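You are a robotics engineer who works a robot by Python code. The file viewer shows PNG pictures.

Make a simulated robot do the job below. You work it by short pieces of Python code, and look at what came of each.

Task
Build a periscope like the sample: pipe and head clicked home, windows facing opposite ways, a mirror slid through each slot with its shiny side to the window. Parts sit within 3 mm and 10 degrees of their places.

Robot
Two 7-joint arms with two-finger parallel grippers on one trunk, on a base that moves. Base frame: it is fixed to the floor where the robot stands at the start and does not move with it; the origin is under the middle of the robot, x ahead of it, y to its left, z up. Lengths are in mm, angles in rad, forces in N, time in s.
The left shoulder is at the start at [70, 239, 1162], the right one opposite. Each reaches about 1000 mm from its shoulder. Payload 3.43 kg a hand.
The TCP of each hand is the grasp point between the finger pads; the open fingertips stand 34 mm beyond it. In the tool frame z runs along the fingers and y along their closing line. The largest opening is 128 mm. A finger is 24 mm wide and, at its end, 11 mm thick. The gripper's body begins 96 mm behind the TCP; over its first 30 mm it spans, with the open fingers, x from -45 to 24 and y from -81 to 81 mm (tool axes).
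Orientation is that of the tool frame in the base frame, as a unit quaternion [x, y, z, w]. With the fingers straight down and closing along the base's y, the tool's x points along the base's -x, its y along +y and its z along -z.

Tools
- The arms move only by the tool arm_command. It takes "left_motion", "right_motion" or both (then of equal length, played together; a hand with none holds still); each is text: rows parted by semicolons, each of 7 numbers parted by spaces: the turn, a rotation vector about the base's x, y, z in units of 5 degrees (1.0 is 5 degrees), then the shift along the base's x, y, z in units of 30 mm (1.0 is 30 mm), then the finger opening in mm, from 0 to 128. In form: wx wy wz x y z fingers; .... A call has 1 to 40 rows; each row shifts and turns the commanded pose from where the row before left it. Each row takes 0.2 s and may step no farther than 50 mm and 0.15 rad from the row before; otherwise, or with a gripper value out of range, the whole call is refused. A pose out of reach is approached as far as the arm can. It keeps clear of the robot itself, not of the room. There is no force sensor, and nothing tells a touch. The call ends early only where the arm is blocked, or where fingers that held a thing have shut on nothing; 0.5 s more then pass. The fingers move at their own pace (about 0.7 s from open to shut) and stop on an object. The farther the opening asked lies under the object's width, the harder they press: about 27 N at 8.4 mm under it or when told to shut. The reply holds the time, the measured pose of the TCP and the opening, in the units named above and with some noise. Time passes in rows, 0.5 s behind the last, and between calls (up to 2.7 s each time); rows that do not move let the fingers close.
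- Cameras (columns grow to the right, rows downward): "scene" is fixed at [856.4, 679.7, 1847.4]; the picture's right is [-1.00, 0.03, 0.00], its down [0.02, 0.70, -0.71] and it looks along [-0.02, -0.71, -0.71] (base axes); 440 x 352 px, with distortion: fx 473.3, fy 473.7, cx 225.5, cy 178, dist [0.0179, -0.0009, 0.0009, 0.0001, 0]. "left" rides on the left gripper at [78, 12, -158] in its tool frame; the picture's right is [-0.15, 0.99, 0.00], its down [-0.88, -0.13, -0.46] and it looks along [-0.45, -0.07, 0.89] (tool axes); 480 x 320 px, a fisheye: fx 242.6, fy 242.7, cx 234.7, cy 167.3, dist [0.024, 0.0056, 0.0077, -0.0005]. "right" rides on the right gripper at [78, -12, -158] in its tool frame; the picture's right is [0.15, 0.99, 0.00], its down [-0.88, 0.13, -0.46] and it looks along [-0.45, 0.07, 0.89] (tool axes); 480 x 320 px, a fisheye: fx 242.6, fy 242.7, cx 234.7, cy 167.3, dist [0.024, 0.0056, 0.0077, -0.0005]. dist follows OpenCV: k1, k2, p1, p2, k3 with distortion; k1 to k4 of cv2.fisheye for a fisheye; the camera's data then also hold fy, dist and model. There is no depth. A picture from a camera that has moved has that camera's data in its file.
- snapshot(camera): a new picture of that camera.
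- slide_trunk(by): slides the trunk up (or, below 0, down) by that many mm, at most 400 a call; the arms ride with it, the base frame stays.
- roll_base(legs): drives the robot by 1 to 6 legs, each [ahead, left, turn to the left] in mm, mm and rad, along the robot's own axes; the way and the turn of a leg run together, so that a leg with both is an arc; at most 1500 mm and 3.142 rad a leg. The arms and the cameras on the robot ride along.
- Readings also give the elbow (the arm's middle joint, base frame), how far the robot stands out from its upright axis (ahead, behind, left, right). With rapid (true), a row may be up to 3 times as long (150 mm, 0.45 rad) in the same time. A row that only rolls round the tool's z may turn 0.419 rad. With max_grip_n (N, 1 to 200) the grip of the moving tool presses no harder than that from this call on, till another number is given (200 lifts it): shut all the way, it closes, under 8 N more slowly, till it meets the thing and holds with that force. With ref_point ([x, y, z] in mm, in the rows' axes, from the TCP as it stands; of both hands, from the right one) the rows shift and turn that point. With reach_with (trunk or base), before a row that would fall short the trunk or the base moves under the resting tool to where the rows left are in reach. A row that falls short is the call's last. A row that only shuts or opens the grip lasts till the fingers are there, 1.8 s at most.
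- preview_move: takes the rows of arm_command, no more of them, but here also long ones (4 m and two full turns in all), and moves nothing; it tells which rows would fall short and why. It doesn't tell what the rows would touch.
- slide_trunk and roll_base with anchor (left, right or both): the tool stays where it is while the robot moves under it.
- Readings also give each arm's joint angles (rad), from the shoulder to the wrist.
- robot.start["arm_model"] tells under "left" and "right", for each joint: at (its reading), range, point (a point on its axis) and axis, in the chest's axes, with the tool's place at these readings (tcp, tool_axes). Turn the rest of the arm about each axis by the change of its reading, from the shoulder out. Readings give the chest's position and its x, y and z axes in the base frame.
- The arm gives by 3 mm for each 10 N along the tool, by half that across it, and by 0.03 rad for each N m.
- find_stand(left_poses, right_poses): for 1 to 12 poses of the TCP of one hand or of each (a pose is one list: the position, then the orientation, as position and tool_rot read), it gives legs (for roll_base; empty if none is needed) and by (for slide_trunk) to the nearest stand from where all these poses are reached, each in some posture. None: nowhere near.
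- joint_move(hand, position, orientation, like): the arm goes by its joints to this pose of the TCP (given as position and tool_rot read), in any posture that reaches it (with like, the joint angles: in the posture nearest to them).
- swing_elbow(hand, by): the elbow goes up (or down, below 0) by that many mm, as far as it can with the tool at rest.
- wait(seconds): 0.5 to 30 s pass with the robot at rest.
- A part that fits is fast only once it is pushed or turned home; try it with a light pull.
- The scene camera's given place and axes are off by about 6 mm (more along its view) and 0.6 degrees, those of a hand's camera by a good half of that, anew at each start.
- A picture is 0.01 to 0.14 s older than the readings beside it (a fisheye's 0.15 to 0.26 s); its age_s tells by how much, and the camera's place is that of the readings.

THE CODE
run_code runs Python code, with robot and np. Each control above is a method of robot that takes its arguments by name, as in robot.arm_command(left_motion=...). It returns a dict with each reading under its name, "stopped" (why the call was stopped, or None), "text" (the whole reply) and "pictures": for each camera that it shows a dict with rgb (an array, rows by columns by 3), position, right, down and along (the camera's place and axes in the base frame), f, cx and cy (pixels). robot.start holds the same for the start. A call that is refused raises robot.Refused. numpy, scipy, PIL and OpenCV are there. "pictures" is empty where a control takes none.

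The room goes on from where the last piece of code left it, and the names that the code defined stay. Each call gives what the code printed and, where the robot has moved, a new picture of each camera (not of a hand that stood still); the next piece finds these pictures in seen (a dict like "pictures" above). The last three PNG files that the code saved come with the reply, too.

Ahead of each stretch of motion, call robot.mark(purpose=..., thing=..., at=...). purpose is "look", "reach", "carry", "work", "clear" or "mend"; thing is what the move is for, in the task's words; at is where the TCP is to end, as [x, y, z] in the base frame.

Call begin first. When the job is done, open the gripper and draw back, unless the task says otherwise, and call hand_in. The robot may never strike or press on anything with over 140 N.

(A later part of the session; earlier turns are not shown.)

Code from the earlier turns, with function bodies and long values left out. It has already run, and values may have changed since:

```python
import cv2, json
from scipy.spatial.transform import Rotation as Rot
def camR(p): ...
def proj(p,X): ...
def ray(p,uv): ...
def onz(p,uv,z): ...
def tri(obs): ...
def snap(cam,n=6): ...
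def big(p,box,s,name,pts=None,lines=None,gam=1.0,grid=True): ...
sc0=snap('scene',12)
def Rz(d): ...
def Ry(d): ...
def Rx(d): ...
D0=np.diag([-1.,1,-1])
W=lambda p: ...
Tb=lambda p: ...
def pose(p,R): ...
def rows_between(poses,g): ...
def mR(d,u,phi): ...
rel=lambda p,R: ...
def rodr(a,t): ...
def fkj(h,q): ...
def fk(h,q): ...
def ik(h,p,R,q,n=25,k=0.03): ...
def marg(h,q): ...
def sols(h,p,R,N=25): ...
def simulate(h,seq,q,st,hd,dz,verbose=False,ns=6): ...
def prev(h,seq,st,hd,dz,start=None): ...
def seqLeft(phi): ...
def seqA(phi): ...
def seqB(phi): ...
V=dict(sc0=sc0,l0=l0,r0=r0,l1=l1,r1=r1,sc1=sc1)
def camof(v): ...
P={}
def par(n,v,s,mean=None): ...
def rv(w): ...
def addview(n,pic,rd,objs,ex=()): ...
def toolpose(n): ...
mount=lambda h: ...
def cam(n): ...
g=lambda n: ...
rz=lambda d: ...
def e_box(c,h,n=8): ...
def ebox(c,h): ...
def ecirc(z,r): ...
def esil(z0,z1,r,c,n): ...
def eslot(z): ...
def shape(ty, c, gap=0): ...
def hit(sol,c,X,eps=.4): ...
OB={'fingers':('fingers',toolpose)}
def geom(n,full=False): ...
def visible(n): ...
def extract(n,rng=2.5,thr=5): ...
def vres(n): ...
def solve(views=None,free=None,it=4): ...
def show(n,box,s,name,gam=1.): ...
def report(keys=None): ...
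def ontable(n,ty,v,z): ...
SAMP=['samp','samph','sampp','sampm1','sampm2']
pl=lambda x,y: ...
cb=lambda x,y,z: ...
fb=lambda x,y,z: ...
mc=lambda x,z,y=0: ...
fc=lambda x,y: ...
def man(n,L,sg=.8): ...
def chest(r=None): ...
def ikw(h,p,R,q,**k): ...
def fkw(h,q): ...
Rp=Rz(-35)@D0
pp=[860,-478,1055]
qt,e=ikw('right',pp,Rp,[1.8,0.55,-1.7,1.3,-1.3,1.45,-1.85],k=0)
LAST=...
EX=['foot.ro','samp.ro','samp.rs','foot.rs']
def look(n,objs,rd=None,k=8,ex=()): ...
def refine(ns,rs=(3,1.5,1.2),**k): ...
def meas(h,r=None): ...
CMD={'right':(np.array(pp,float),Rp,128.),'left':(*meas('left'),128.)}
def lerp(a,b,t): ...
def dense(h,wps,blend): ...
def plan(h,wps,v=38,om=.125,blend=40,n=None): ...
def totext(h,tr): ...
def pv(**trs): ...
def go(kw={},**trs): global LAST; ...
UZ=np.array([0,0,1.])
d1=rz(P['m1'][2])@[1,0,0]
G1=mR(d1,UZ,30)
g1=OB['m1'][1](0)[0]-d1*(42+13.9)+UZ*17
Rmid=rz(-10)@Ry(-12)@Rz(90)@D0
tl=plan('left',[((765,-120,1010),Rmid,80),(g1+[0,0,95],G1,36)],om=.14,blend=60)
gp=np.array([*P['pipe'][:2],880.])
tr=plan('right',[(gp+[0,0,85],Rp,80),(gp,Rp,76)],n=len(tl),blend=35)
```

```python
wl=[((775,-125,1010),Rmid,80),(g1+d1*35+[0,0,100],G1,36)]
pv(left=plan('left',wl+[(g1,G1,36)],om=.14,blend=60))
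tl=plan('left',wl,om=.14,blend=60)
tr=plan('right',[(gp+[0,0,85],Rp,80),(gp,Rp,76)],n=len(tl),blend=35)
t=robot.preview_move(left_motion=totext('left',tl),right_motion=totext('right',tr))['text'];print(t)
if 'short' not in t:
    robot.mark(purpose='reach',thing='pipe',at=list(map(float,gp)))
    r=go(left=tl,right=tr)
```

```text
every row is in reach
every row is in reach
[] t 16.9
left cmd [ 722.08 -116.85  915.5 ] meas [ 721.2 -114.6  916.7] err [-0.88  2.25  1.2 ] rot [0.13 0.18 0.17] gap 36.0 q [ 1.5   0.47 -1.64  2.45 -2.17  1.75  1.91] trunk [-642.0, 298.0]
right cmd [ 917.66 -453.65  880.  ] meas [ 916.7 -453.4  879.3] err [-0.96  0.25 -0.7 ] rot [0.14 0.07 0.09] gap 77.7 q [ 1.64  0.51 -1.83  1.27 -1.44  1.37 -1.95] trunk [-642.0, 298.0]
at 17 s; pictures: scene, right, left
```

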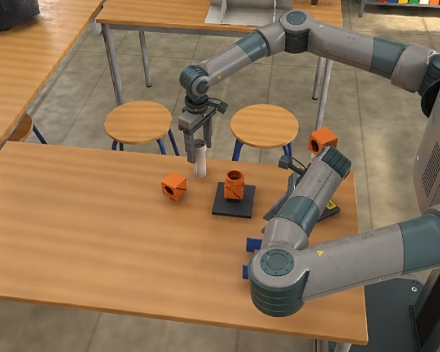

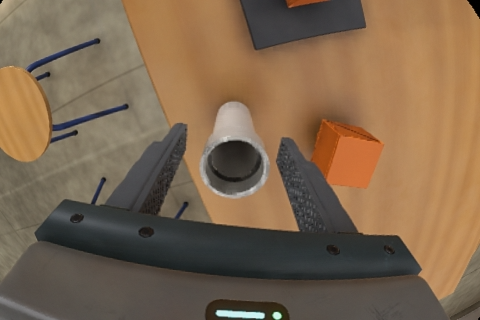

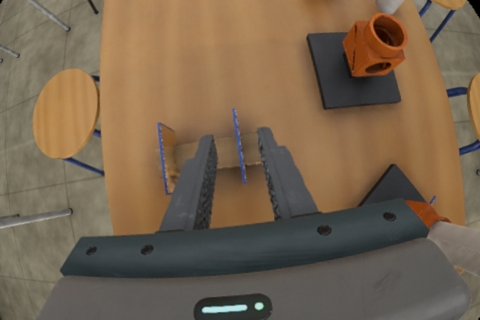

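```python
look('r3',['foot','head','pipe']);look('l3',['foot','m1','m2','rack','samp'])
par('rci',20,1)
refine(['r3','l3'])
report(['zt','c','ch','zc','zs','zh','Lp','hs','rp','rc','rci','ri','hc','foot','pipe','head','cleft','cright','fin','vr3','vl3','m1','m2','ml','mw','mt','mz'])
print(toolpose('r3')[0],toolpose('l3')[0])
show('r3',(150,90,390,210),5,'a.png');show('l3',(295,0,420,115),8,'b.png');big(V['r3'],(190,95,280,205),9,'c.png')
```

```text
r3 241 0.14794924272748178
l3 220 0.1729052688787025
zt [761.05] [1.13]
c [26.92] [0.05]
ch [26.51] [0.11]
zc [67.36] [0.39]
zs [113.41] [0.41]
zh [253.08] [0.54]
Lp [127.7] [0.5]
hs [18.73] [0.5]
rp [20.] [0.09]
rc [24.09] [0.09]
rci [20.14] [0.09]
ri [20.33] [0.08]
hc [23.59] [0.64]
foot [ 811.1  -323.94   -9.83] [0.46, 0.37, 0.1]
pipe [ 918.85 -453.31   10.57] [0.56, 0.44, 2.4]
head [ 995.68 -354.44   55.37] [0.63, 0.45, 0.27]
cleft [-1.36 -2.87 -1.1  -0.32 -0.54  0.29] [0.39, 0.28, 0.92, 0.07, 0.07, 0.06]
cright [-4.56  1.63  2.36 -0.37 -0.15  0.05] [0.38, 0.23, 0.9, 0.05, 0.06, 0.06]
fin [-0.03  0.5  33.63 11.67] [0.31, 0.1, 0.83, 0.07]
vr3 [ 0.13  0.03  0.34  0.04 -0.06 -0.02] [0.44, 0.45, 0.45, 0.06, 0.06, 0.06]
vl3 [-0.47 -0.35  0.78 -0.06  0.04 -0.05] [0.57, 0.48, 0.45, 0.07, 0.07, 0.06]
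m1 [ 743.18 -119.71  -10.1    -1.57] [0.5, 0.45, 0.29, 0.42]
m2 [758.17 -31.07  -9.58  -1.  ] [0.54, 0.5, 0.3, 0.43]
ml [42.29] [0.13]
mw [29.58] [0.26]
mt [1.96] [0.12]
mz [36.6] [0.59]
[ 916.5  -453.19  880.39] [ 720.61 -115.35  917.62]
at 17 s; pictures: a.png, b.png, c.png
```

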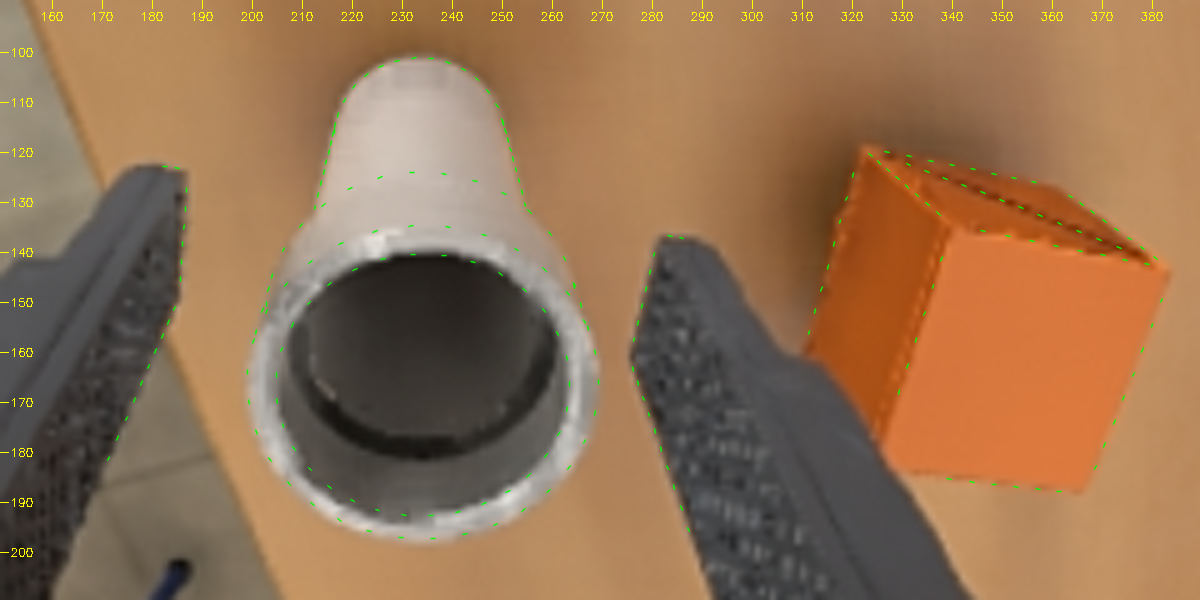

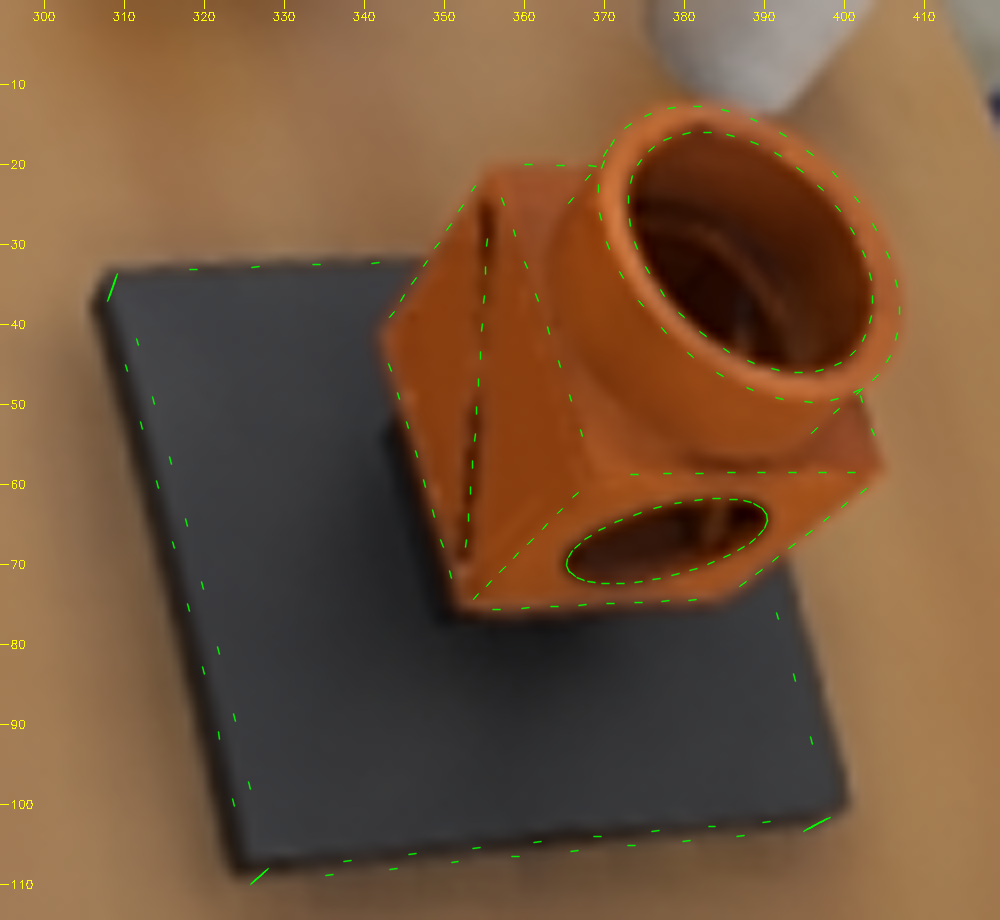

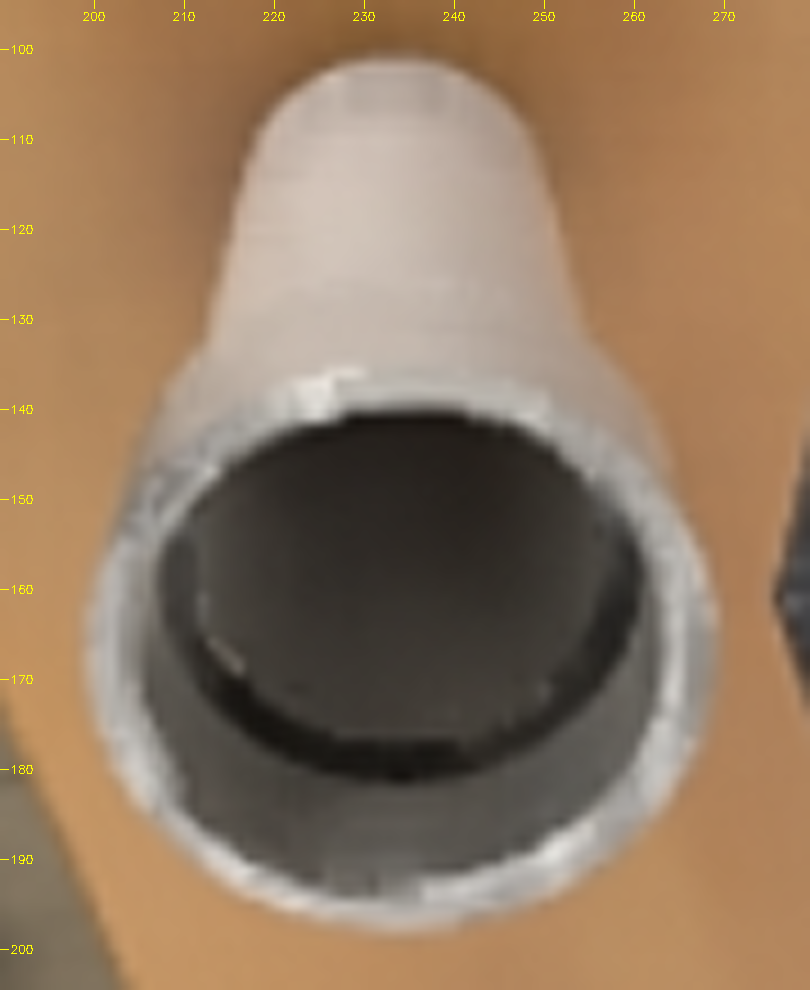

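```python
gp2=gp+[2.1,-.1,0];Rq=Rz(-105)@D0
hv=np.array([*P['foot'][:2],1001.])+[.7,-.2,0]
close=[(gp2,Rp,58),(gp2,Rp,0),(gp2,Rp,0)]
sv=CMD['right'];CMD['right']=close[-1]
carry=plan('right',[(gp2+[0,0,30],Rp,0),(gp2+[-15,20,150],Rz(-55)@D0,0),(hv+[0,0,28],Rq,0),(hv,Rq,0)],v=30,blend=[15,60,25])
CMD['right']=sv
t=robot.preview_move(right_motion=totext('right',close+carry))['text'];print(t,len(carry))
if 'short' not in t:
    r=go(right=close)
    if 42<r['right_finger_gap']<50:
        robot.mark(purpose='carry',thing='pipe',at=list(map(float,hv)))
        r=go(right=carry)
```

```text
every row is in reach 15
[] t 18.1
right cmd [ 919.76 -453.75  880.  ] meas [ 919.8 -452.9  880.2] err [0.04 0.85 0.2 ] rot [-0.03 -0.11 -0.02] gap 47.4 q [ 1.64  0.51 -1.83  1.26 -1.44  1.37 -1.95] trunk [-642.0, 298.0]
[] t 21.4
right cmd [ 811.8  -324.14 1001.  ] meas [ 812.7 -324.4 1001.5] err [ 0.9  -0.26  0.5 ] rot [0.34 0.12 0.05] gap 47.4 q [ 1.92  0.48 -1.86  1.72 -1.29  1.4  -0.29] trunk [-642.0, 298.0]
at 21 s; pictures: scene, right
```

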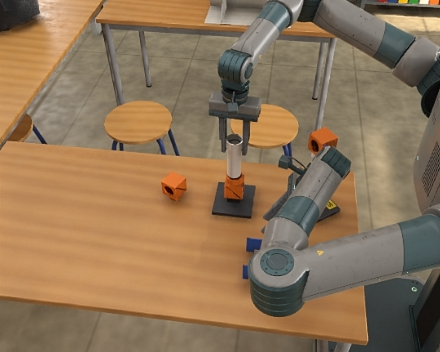

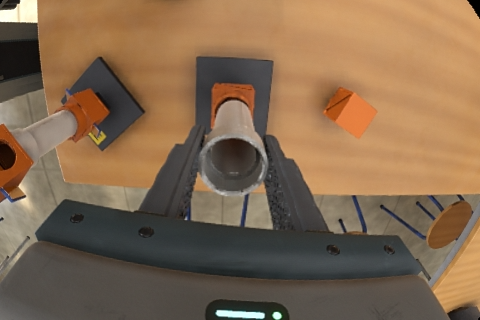

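```python
def free(n,ty,t,R,s=(5,5,5,2,2,2)):
    par(n,[*t,0,0,0],s);OB[n]=(ty,lambda vw:(P[n][:3],rv(P[n][3:])@R))
free('p4','pipe',[812.5,-323.5,882],np.eye(3),(5,5,5,2,2,.01))
look('r4',['foot','head','p4']+SAMP);look('l4',['foot','p4','m1','m2','rack']);look('sc4',['foot','head','p4'],ex=['p4.rc','p4.cs'])
refine(['r4','l4','sc4'])
report(['zt','zc','zs','zh','Lp','hs','rp','rc','rci','ri','foot','p4','head','cleft','cright','vr4','vl4'])
t,R=OB['p4'][1](0);print('top',t+R@[0,0,g('Lp')],'tcp',toolpose('r4')[0],'off',t-[*P['foot'][:2],g('zt')+g('zs')])
show('r4',(190,70,280,200),8,'a.png');show('l4',(335,0,425,85),10,'b.png');big(V['r4'],(205,75,262,125),16,'c.png')
```

```text
r4 380 0.18484179004629714
l4 240 0.16070800153778925
sc4 309 0.18825945991239726
zt [760.11] [0.99]
zc [67.54] [0.3]
zs [113.69] [0.33]
zh [253.49] [0.45]
Lp [128.06] [0.42]
hs [18.86] [0.41]
rp [20.16] [0.07]
rc [24.24] [0.08]
rci [20.37] [0.08]
ri [20.39] [0.08]
foot [ 811.21 -323.83   -9.93] [0.36, 0.32, 0.09]
p4 [ 812.91 -325.23  882.35    0.07   -0.21   -0.  ] [0.37, 0.38, 0.95, 0.13, 0.1, 0.01]
head [ 995.71 -354.39   55.16] [0.51, 0.4, 0.23]
cleft [-1.16 -2.99 -1.05 -0.33 -0.61  0.25] [0.34, 0.24, 0.84, 0.06, 0.06, 0.06]
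cright [-4.33  1.71  2.17 -0.38 -0.21  0.11] [0.32, 0.19, 0.83, 0.05, 0.05, 0.05]
vr4 [-0.03  0.83  2.55 -0.14 -0.04 -0.16] [0.44, 0.39, 0.35, 0.06, 0.06, 0.05]
vl4 [-0.28 -0.63  0.08 -0.04  0.09  0.09] [0.48, 0.44, 0.39, 0.07, 0.07, 0.05]
top [ 812.44 -325.39 1010.41] tcp [ 812.66 -323.93 1003.99] off [ 1.7  -1.4   8.54]
at 21 s; pictures: a.png, b.png, c.png
```

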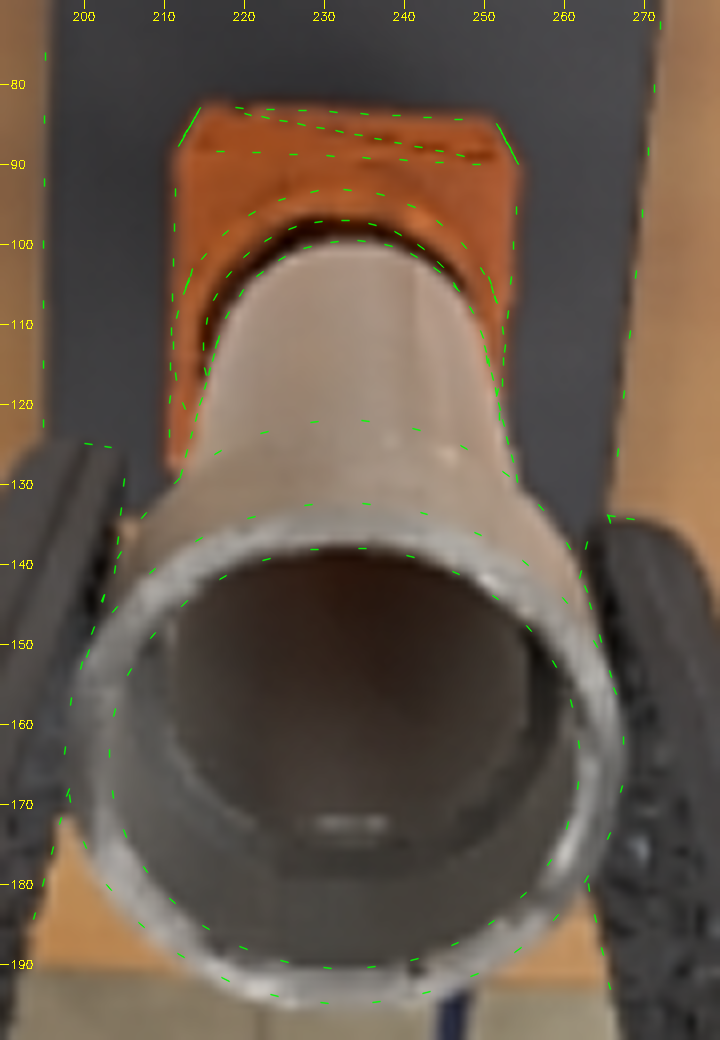

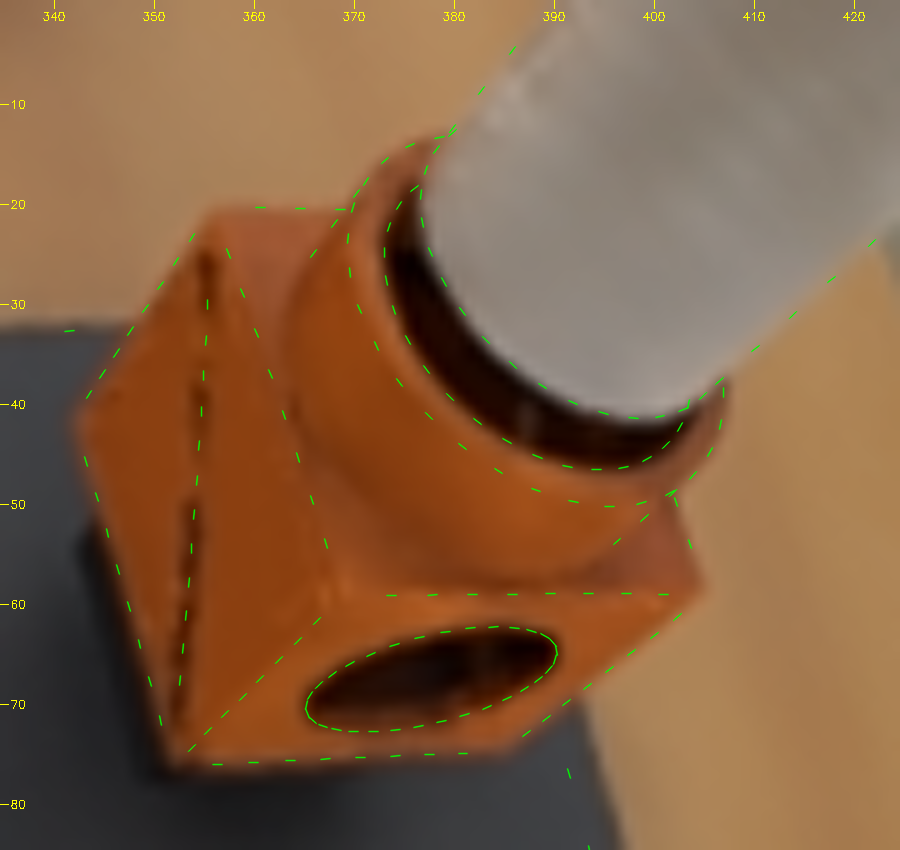

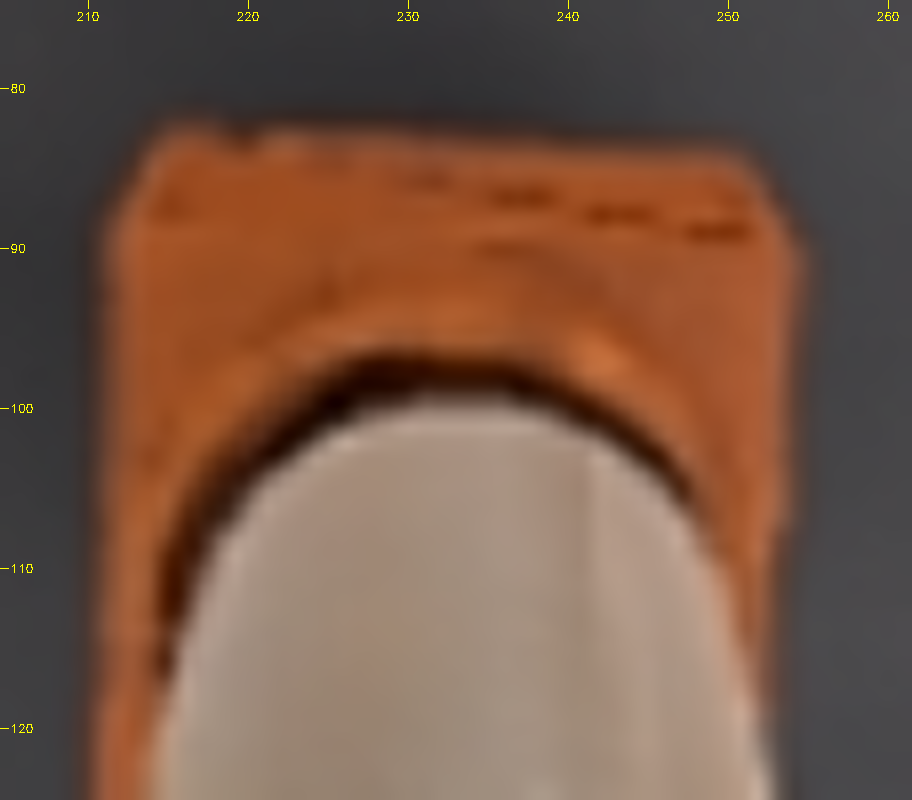

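```python
def rel(h,ds,grip=None,rot=None):
    p,R,f=CMD[h];o=[]
    if rot is not None: R=rv(np.array(rot,float))@R
    for i,d in enumerate(ds):
        p=p+np.array(d,float);o.append((p,R,f if grip is None else (grip[i] if hasattr(grip,'__len__') else grip)))
    return o
r=go(right=rel('right',[(-1.2,.9,-3),(-.5,.4,-2.5),(0,0,-1.5)]))
free('p5','pipe',[811.2,-323.8,875.3],np.eye(3),(5,5,5,2,2,.01))
look('r5',['foot','head','p5']);look('l5',['foot','p5'])
refine(['r5','l5'],views=['r5','l5'],free=['p5','vr5','vl5'])
t,R=OB['p5'][1](0);print(P['p5'],'top',t+R@[0,0,g('Lp')],'tcp',toolpose('r5')[0],'off',t-[*P['foot'][:2],g('zt')+g('zs')])
show('l5',(335,0,425,85),10,'b.png');big(V['r5'],(205,75,262,125),16,'c.png')
```

```text
[] t 22.4
right cmd [ 810.1  -322.84  994.  ] meas [ 810.8 -322.4  994.2] err [0.7  0.44 0.2 ] rot [0.34 0.12 0.05] gap 47.4 q [ 1.91  0.48 -1.86  1.73 -1.3   1.39 -0.28] trunk [-642.0, 298.0]
r5 234 0.17382440756034262
l5 199 0.14169166422903237
[ 810.96 -324.62  873.88   -0.12   -0.16    0.  ] top [ 810.6  -324.36 1001.94] tcp [ 810.81 -323.34  994.38] off [-0.25 -0.8   0.07]
at 22 s; pictures: scene, right, b.png, c.png
```

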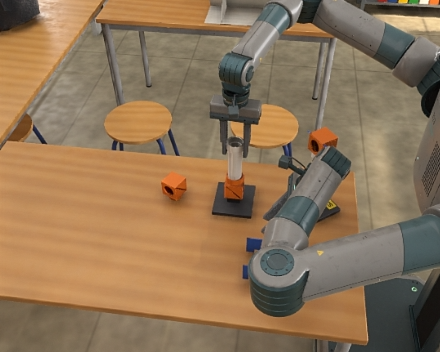

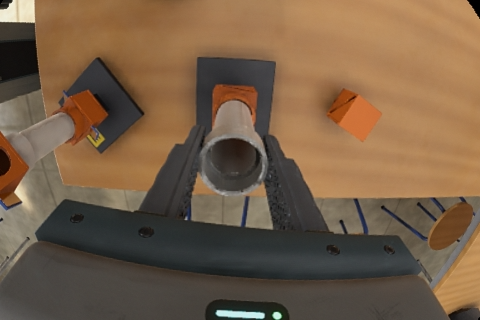

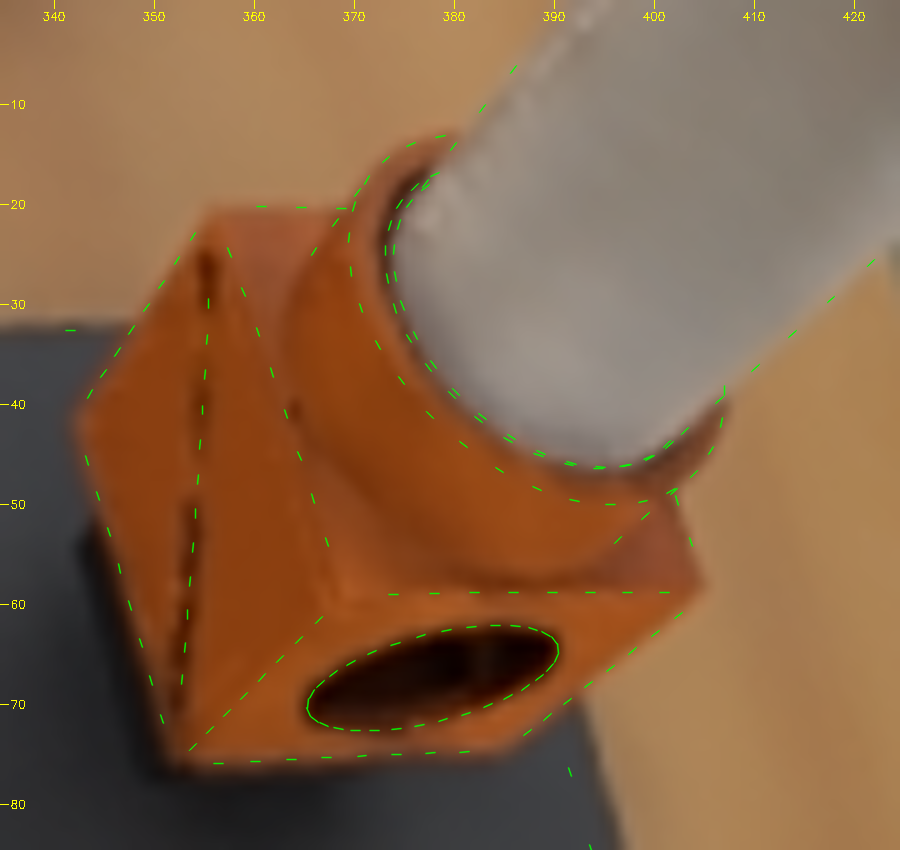

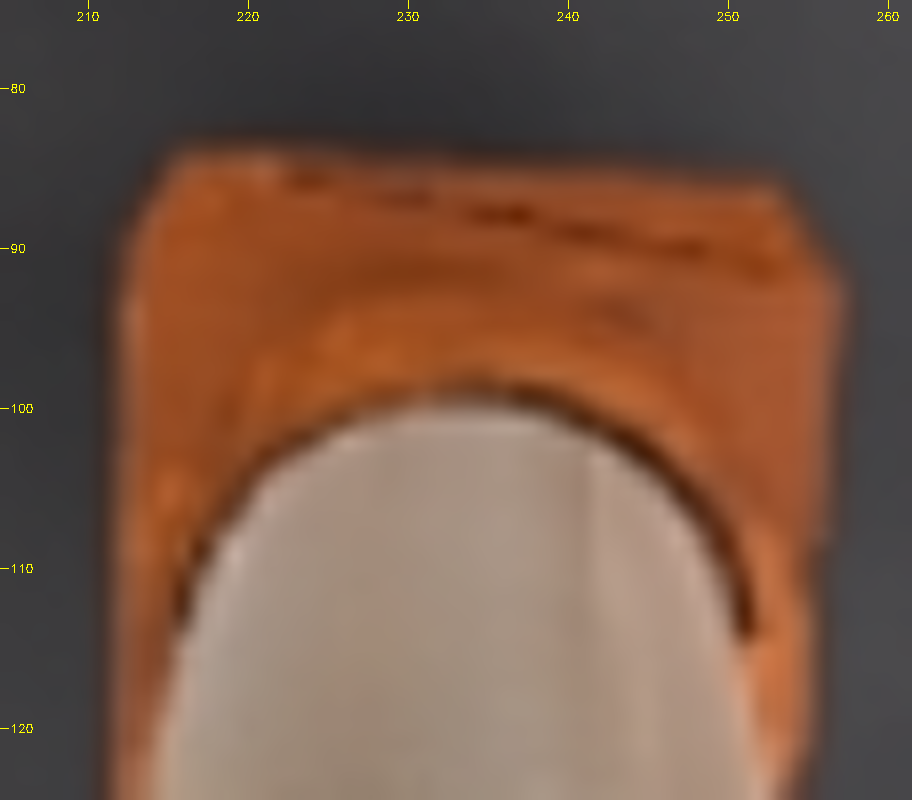

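```python
robot.mark(purpose='work',thing='pipe',at=[811,-323,975])
r=go(right=rel('right',[(.35,.5,-1.5),(0,0,-3),(0,0,-3),(0,0,-2.5)]))
if meas('right')[0][2]-CMD['right'][0][2]<3:
    r=go(right=rel('right',[(0,0,-4),(0,0,-4),(0,0,-4),(0,0,-3),(0,0,-2),(0,0,0)]))
z=meas('right')[0][2]
free('p6','pipe',[811.2,-323.8,z-120],np.eye(3),(5,5,5,2,2,.01))
look('r6',['foot','head','p6'],ex=['p6.bot','foot.ri']);look('l6',['foot','p6'],ex=['p6.bot','foot.ri'])
refine(['r6','l6'],views=['r6','l6'],free=['p6','vr6','vl6'])
t,R=OB['p6'][1](0);print(P['p6'],'top',t+R@[0,0,g('Lp')],'tcp',toolpose('r6')[0],'off',t-[*P['foot'][:2],g('zt')+g('zs')])
show('l6',(335,0,425,85),10,'b.png');show('r6',(190,70,280,210),7,'c.png')
```

```text
[] t 23.6
right cmd [ 810.45 -322.34  984.  ] meas [ 810.3 -322.1  984.7] err [-0.15  0.24  0.7 ] rot [0.34 0.12 0.05] gap 47.1 q [ 1.89  0.47 -1.87  1.74 -1.31  1.38 -0.27] trunk [-642.0, 298.0]
[] t 24.8
right cmd [ 810.45 -322.34  967.  ] meas [ 810.9 -322.6  975.5] err [ 0.45 -0.26  8.5 ] rot [ 0.1  -0.5   0.05] gap 47.1 q [ 1.88  0.47 -1.87  1.74 -1.33  1.37 -0.27] trunk [-642.0, 298.0]
r6 213 0.17989954153189186
l6 164 0.1857656461035844
[ 811.13 -324.44  854.96   -0.45   -0.23    0.  ] top [ 810.61 -323.44  983.02] tcp [ 810.81 -322.46  975.17] off [ -0.08  -0.61 -18.85]
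at 25 s; pictures: scene, right, b.png, c.png
```

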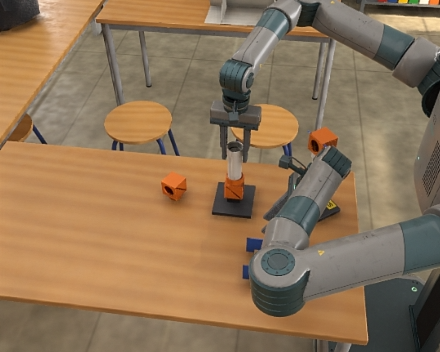

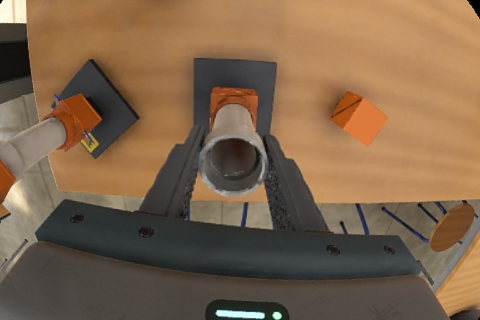

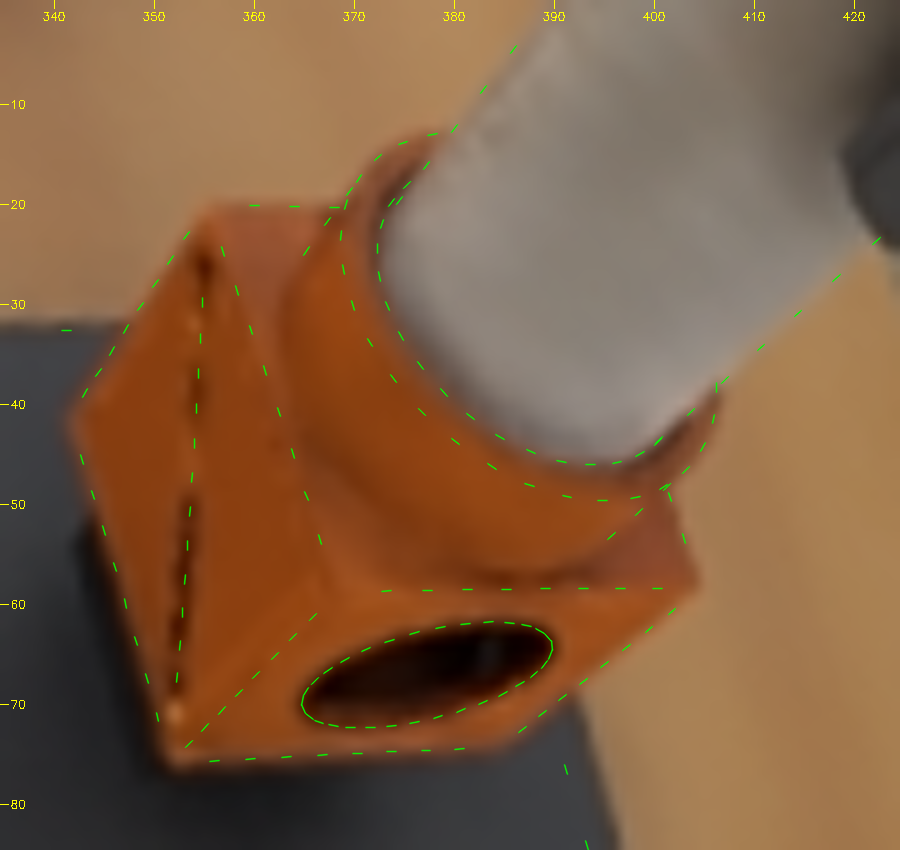

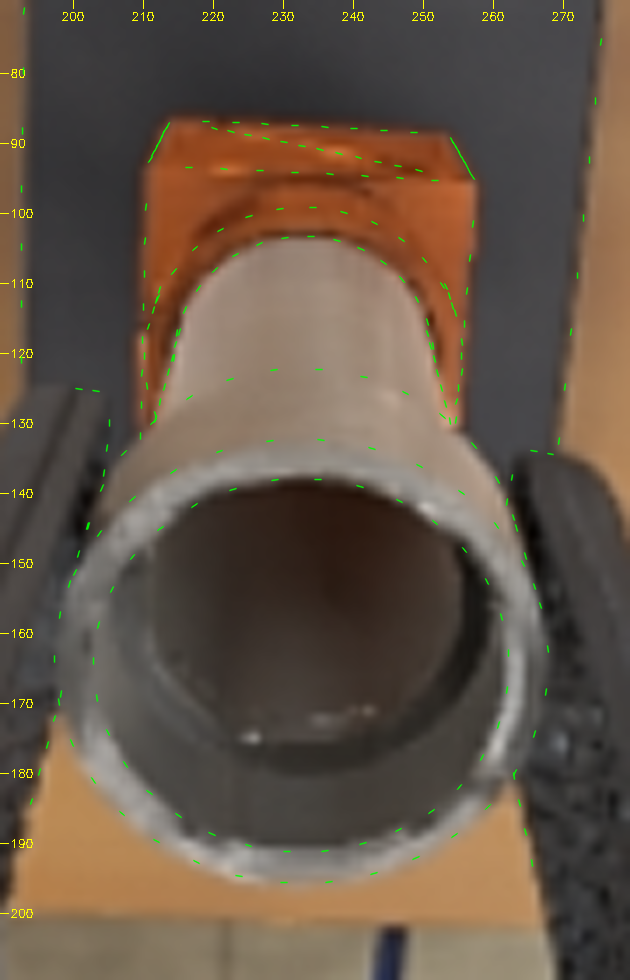

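```python
r=go(right=rel('right',[(0,0,4),(0,0,4),(0,0,2),(0,0,1)]))
z=meas('right')[0][2]
free('p7','pipe',[811.2,-323.8,z-120],np.eye(3),(5,5,5,2,2,.01))
look('r7',['foot','head','p7'],ex=['p7.bot','foot.ri']);look('l7',['foot','p7'],ex=['p7.bot','foot.ri'])
refine(['r7','l7'],views=['r7','l7'],free=['p7','vr7','vl7'])
t,R=OB['p7'][1](0);print(P['p7'],'top',t+R@[0,0,g('Lp')],'tcp',toolpose('r7')[0],'off',t-[*P['foot'][:2],g('zt')+g('zs')])
def shift(a,b,box):
    x0,y0,x1,y1=box;f=lambda p:cv2.cvtColor(p['rgb'],cv2.COLOR_RGB2GRAY).astype(np.float32)
    M=np.array([[1,0,x0],[0,1,y0]],np.float32)
    _,M=cv2.findTransformECC(f(a)[y0:y1,x0:x1],f(b),M,cv2.MOTION_TRANSLATION,(3,100,1e-6),None,1);return M[:,2]-[x0,y0]
for n in ('l4','l5','l6','l7'): print(n,'foot',shift(V['l3'],V[n],(300,80,405,115)),'rack',shift(V['l3'],V[n],(150,115,185,185)))
show('l7',(335,0,425,85),10,'b.png');show('r7',(190,70,280,210),7,'c.png')
```

```text
[] t 25.7
right cmd [ 810.45 -322.34  978.  ] meas [ 811.1 -322.8  975.5] err [ 0.65 -0.46 -2.5 ] rot [ 0.12 -0.34  0.05] gap 47.1 q [ 1.88  0.48 -1.87  1.74 -1.33  1.37 -0.26] trunk [-642.0, 298.0]
r7 213 0.178674213572522
l7 165 0.1594030289230394
[ 811.2  -324.56  855.51   -0.4    -0.05    0.  ] top [ 811.08 -323.67  983.57] tcp [ 811.26 -322.68  975.6 ] off [ -0.    -0.73 -18.3 ]
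l4 foot [-0.42  0.27] rack [-0.3   0.17]
l5 foot [-0.38  0.18] rack [-0.19  0.46]
l6 foot [-0.75 -0.18] rack [-0.2   0.52]
l7 foot [-0.28  0.34] rack [-0.34  0.43]
at 26 s; pictures: scene, b.png, c.png
```

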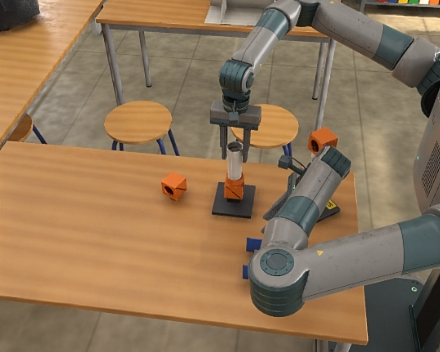

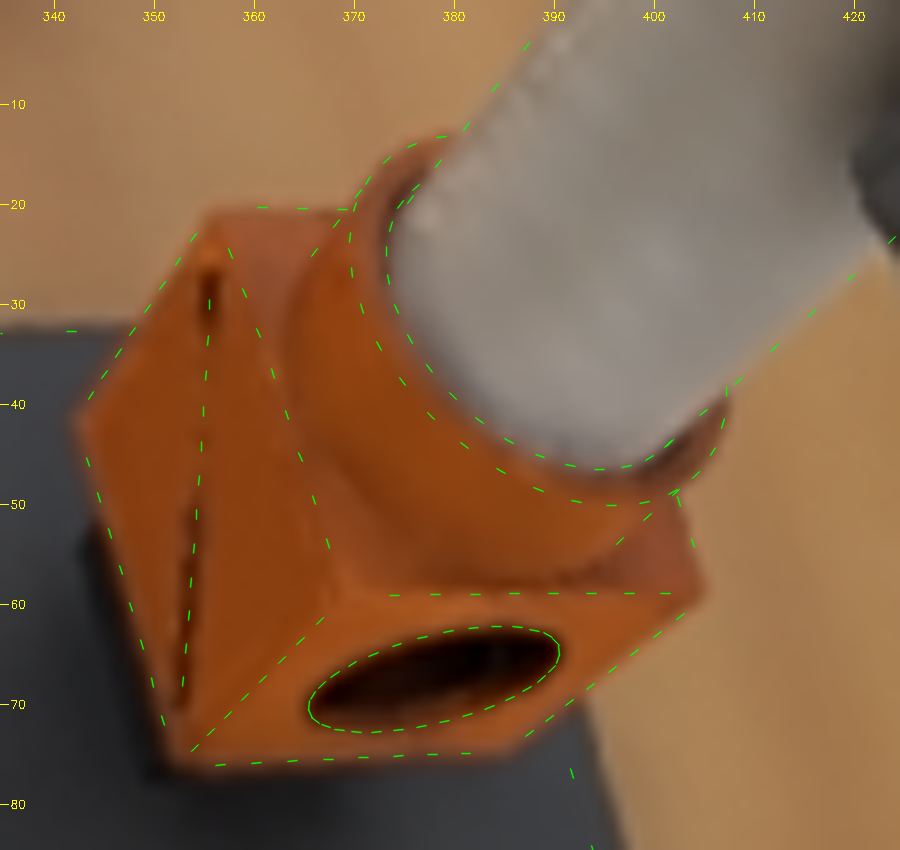

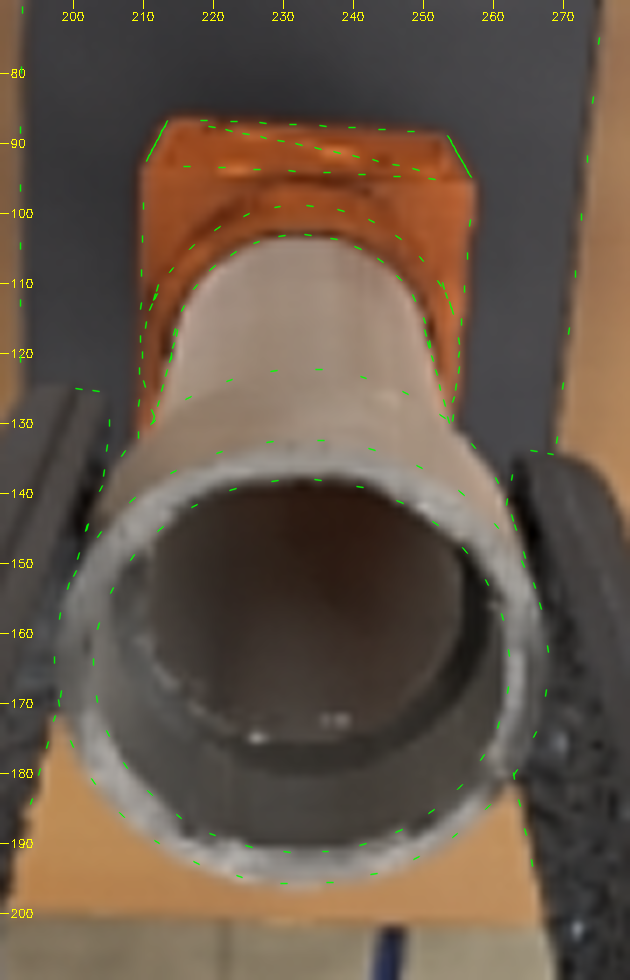

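```python
def armcheck(h,tr,obst):
    q=np.array(LAST[h+'_joint angles']);best={k:1e9 for k in obst}
    for p,R,_ in tr:
        q,e=ikw(h,p,R,q,n=8,k=0);x,_,Pp=fkw(h,q)
        pts=np.r_[np.linspace(Pp[1],Pp[3],15),np.linspace(Pp[3],Pp[5],15)]
        for k,(a,b,z) in obst.items(): best[k]=min(best[k],np.hypot(np.hypot(pts[:,0]-a,pts[:,1]-b),np.maximum(pts[:,2]-z,0)).min())
    print({k:round(v) for k,v in best.items()},q,np.round(Pp[3]),round(e,1))
OBST=dict(samp=(574,-298,1042),per=(811,-324,1042))
p0=CMD['right'][0]-[0,0,2.5]
opn=[(p0,Rq,0),(p0,Rq,76)]
Rh=Rz(P['head'][2]-180)@D0;gh=np.array([*P['head'][:2],815.])+[.3,0,0]
sv=CMD['right'];CMD['right']=opn[-1]
tr=plan('right',[(p0+[0,0,68],Rq,80),(gh+[-25,5,215],Rh,84),(gh+[0,0,85],Rh,84),(gh,Rh,84)],v=34,blend=[18,70,30])
armcheck('right',tr,OBST)
CMD['right']=sv
t=robot.preview_move(right_motion=totext('right',opn+tr))['text'];print(t,len(tr))
if 'short' not in t:
    robot.mark(purpose='clear',thing='pipe',at=list(map(float,p0+[0,0,60])))
    r=go(right=opn)
    robot.mark(purpose='reach',thing='head',at=list(map(float,gh)))
    r=go(right=tr)
```

```text
{'samp': 165, 'per': 99} [ 1.53  0.13 -1.93  0.72 -1.32  1.3  -0.55] [ 684. -455. 1132.] 0.0
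every row is in reach 15
[] t 26.5
right cmd [ 810.45 -322.34  975.5 ] meas [ 809.9 -320.9  975.4] err [-0.55  1.44 -0.1 ] rot [ 0.11  0.23 -0.11] gap 76.2 q [ 1.88  0.47 -1.87  1.74 -1.32  1.38 -0.27] trunk [-642.0, 298.0]
[] t 30.5
right cmd [ 996.01 -354.39  815.  ] meas [ 996.  -353.2  816. ] err [-0.01  1.19  1.  ] rot [-0.16  0.3   0.22] gap 82.3 q [ 1.54  0.13 -1.92  0.73 -1.33  1.31 -0.54] trunk [-642.0, 298.0]
at 31 s; pictures: scene, right
```

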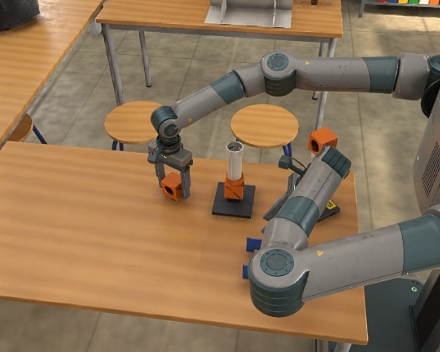

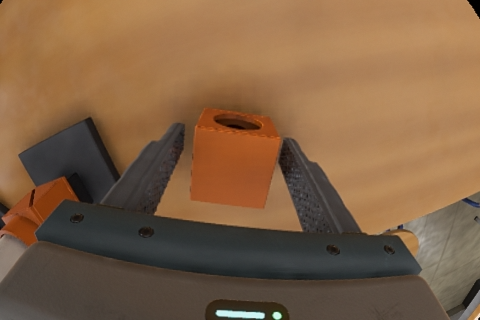

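```python
par('zp',223,3);OB['footp']=('pipe',lambda v:(np.array([*P['foot'][:2],g('zt')+g('zp')-g('Lp')]),np.eye(3)))
look('r8',['foot','head'],ex=[(0,195,130,320)]);look('sc8',['foot','footp'],ex=['footp.bot','foot.ri']);look('l8',['foot','footp'],ex=['footp.bot','foot.ri'])
print(shift(V['l3'],V['l8'],(300,80,405,115)),shift(V['l3'],V['l8'],(150,115,185,185)),shift(sc0,V['sc8'],(205,195,258,222)))
refine(['r8','sc8'])
report(['zt','c','ch','zc','zs','zh','zp','Lp','hs','rp','rc','rci','ri','foot','head','cleft','cright','vr8','p7'])
t,R=toolpose('r8');th,Rhh=OB['head'][1](0);print(t,th-t,Rot.from_matrix(Rhh@Rz(180)@D0@R.T).as_rotvec(degrees=True))
show('r8',(160,90,320,220),6,'a.png')
```

```text
[-0.15  0.16] [ 0.21 -0.12] [0.01 0.08]
r8 122 0.18590325476203307
sc8 244 0.2652268830228006
zt [761.31] [0.78]
c [26.91] [0.04]
ch [26.71] [0.08]
zc [66.64] [0.22]
zs [112.92] [0.27]
zh [252.56] [0.37]
zp [224.73] [0.53]
Lp [127.71] [0.38]
hs [17.44] [0.32]
rp [20.16] [0.05]
rc [24.22] [0.07]
rci [20.33] [0.07]
ri [20.37] [0.07]
foot [ 811.15 -323.86   -9.98] [0.24, 0.25, 0.07]
head [ 995.93 -354.36   55.18] [0.34, 0.31, 0.15]
cleft [-0.92 -3.12 -1.17 -0.35 -0.65  0.21] [0.29, 0.2, 0.73, 0.05, 0.05, 0.05]
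cright [-4.18  1.82  1.92 -0.36 -0.22  0.15] [0.27, 0.16, 0.72, 0.04, 0.05, 0.05]
vr8 [-0.07  0.61 -0.12 -0.02 -0.06 -0.03] [0.42, 0.35, 0.39, 0.07, 0.07, 0.07]
p7 [ 811.19 -324.6   856.37   -0.49   -0.02    0.  ] [0.31, 0.56, 0.93, 0.27, 0.13, 0.01]
[ 996.82 -353.95  815.46] [ -0.9   -0.42 -10.01] [ 0.19 -0.23 -0.14]
at 31 s; pictures: a.png
```

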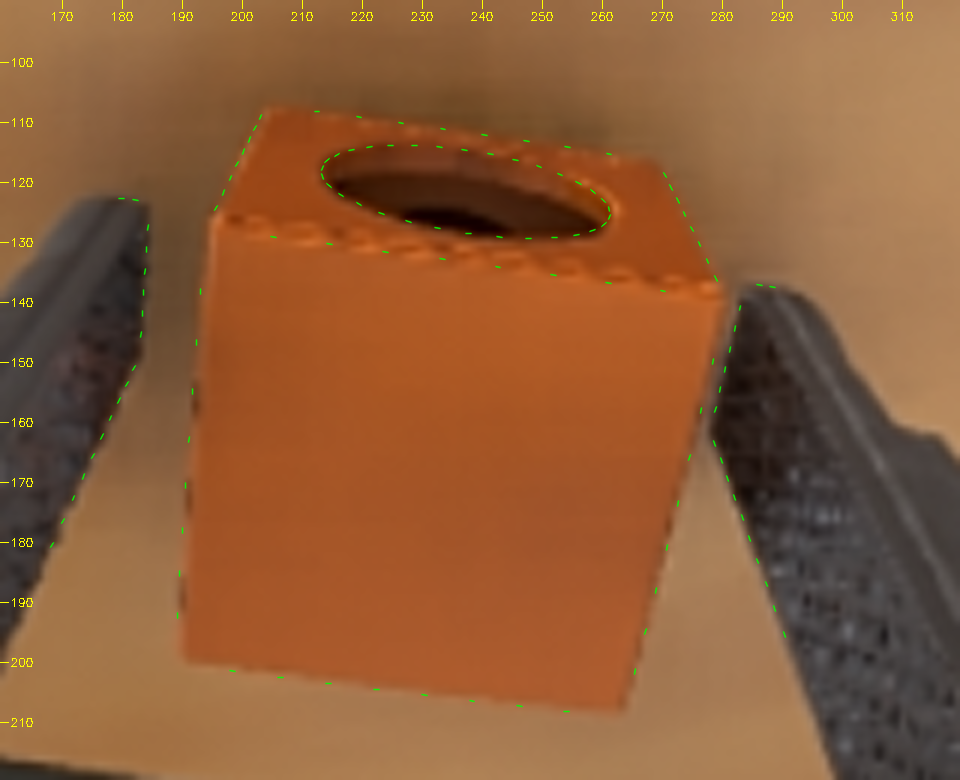

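```python
gh2=gh+[-.9,-.4,0];Rk=Rz(P['foot'][2]-180)@D0
hv=np.array([*P['foot'][:2],1046.])+[-.5,0,0]
close=[(gh2,Rh,64),(gh2,Rh,0),(gh2,Rh,0)]
sv=CMD['right'];CMD['right']=close[-1]
carry=plan('right',[(gh2+[0,0,35],Rh,0),(gh2+[-60,10,255],Rz(-160)@D0,0),(hv+[0,0,26],Rk,0),(hv,Rk,0)],v=32,blend=[15,65,22])
armcheck('right',carry,OBST)
CMD['right']=sv
t=robot.preview_move(right_motion=totext('right',close+carry))['text'];print(t,len(carry))
if 'short' not in t:
    r=go(right=close)
    if 49<r['right_finger_gap']<56:
        robot.mark(purpose='carry',thing='head',at=list(map(float,hv)))
        r=go(right=carry)
```

```text
{'samp': 169, 'per': 104} [ 2.06  0.45 -1.96  1.69 -1.15  1.37  1.13] [ 594. -578. 1337.] 0.0
every row is in reach 16
[] t 31.8
right cmd [ 995.11 -354.79  815.  ] meas [ 996.2 -354.3  815.5] err [1.09 0.49 0.5 ] rot [0.   0.   0.12] gap 53.6 q [ 1.54  0.14 -1.92  0.76 -1.33  1.3  -0.53] trunk [-642.0, 298.0]
[] t 36.2
right cmd [ 810.65 -323.86 1046.  ] meas [ 810.6 -323.4 1045.4] err [-0.05  0.46 -0.6 ] rot [-0.2   0.36 -0.11] gap 53.6 q [ 2.08  0.44 -1.98  1.7  -1.13  1.36  1.13] trunk [-642.0, 298.0]
at 36 s; pictures: scene, right
```

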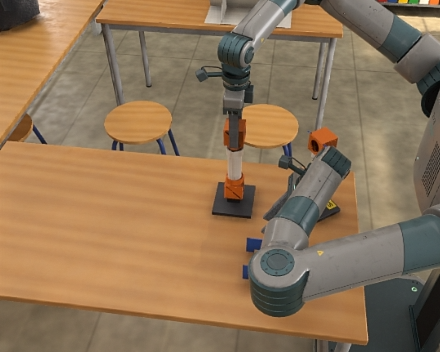

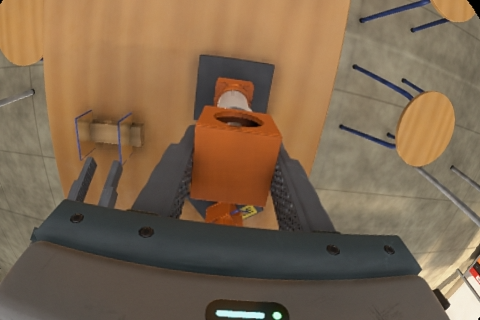

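```python
free('h9','head',[811,-323.5,1036],rz(P['foot'][2]))
look('r9',['foot','footp','h9','m1','m2','rack'],ex=['footp.bot','foot.ri',(60,152,130,230)]);look('sc9',['foot','footp','h9'],ex=['footp.bot','foot.ri',(227,100,240,153),'h9.slot','h9.win'])
refine(['r9','sc9'])
report(['zt','c','ch','zc','zs','zh','zp','Lp','hs','foot','h9','cleft','cright','vr9','m1','m2','ml','mw','mt','mz'])
t,R=OB['h9'][1](0);print('tcp',toolpose('r9')[0],'spigot',t-R@[0,0,g('ch')+g('hs')],'off',t-R@[0,0,g('ch')+g('hs')]-[*P['foot'][:2],984])
t,R=OB['p7'][1](0);print('pipe top',t+R@[0,0,g('Lp')])
show('r9',(185,50,290,210),6,'a.png');big(V['r9'],(200,70,275,135),14,'b.png');show('sc9',(215,110,255,205),10,'c.png')
```

```text
r9 203 0.15062659694155472
sc9 243 0.23701079446537068
zt [761.55] [0.76]
c [26.91] [0.03]
ch [26.67] [0.08]
zc [66.73] [0.22]
zs [112.99] [0.26]
zh [252.62] [0.37]
zp [224.95] [0.52]
Lp [127.72] [0.37]
hs [17.51] [0.32]
foot [ 811.04 -323.67   -9.97] [0.23, 0.23, 0.07]
h9 [ 811.71 -324.06 1036.22   -0.21   -0.23   -0.29] [0.29, 0.32, 0.82, 0.33, 0.24, 0.25]
cleft [-0.77 -3.1  -1.38 -0.34 -0.66  0.21] [0.28, 0.2, 0.72, 0.05, 0.05, 0.05]
cright [-4.05  1.87  1.64 -0.35 -0.21  0.17] [0.26, 0.15, 0.7, 0.04, 0.04, 0.05]
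vr9 [ 0.77 -0.7   0.41 -0.02 -0.01 -0.03] [0.41, 0.42, 0.48, 0.06, 0.05, 0.06]
m1 [ 743.83 -119.11   -9.87   -0.66] [0.31, 0.3, 0.21, 0.3]
m2 [758.67 -30.56  -9.23  -0.51] [0.35, 0.36, 0.26, 0.38]
ml [42.36] [0.11]
mw [29.56] [0.25]
mt [1.61] [0.1]
mz [36.01] [0.46]
tcp [ 810.57 -323.9  1046.26] spigot [ 811.89 -324.23  992.04] off [ 0.86 -0.55  8.04]
pipe top [ 811.07 -323.35  984.32]
at 36 s; pictures: a.png, b.png, c.png
```

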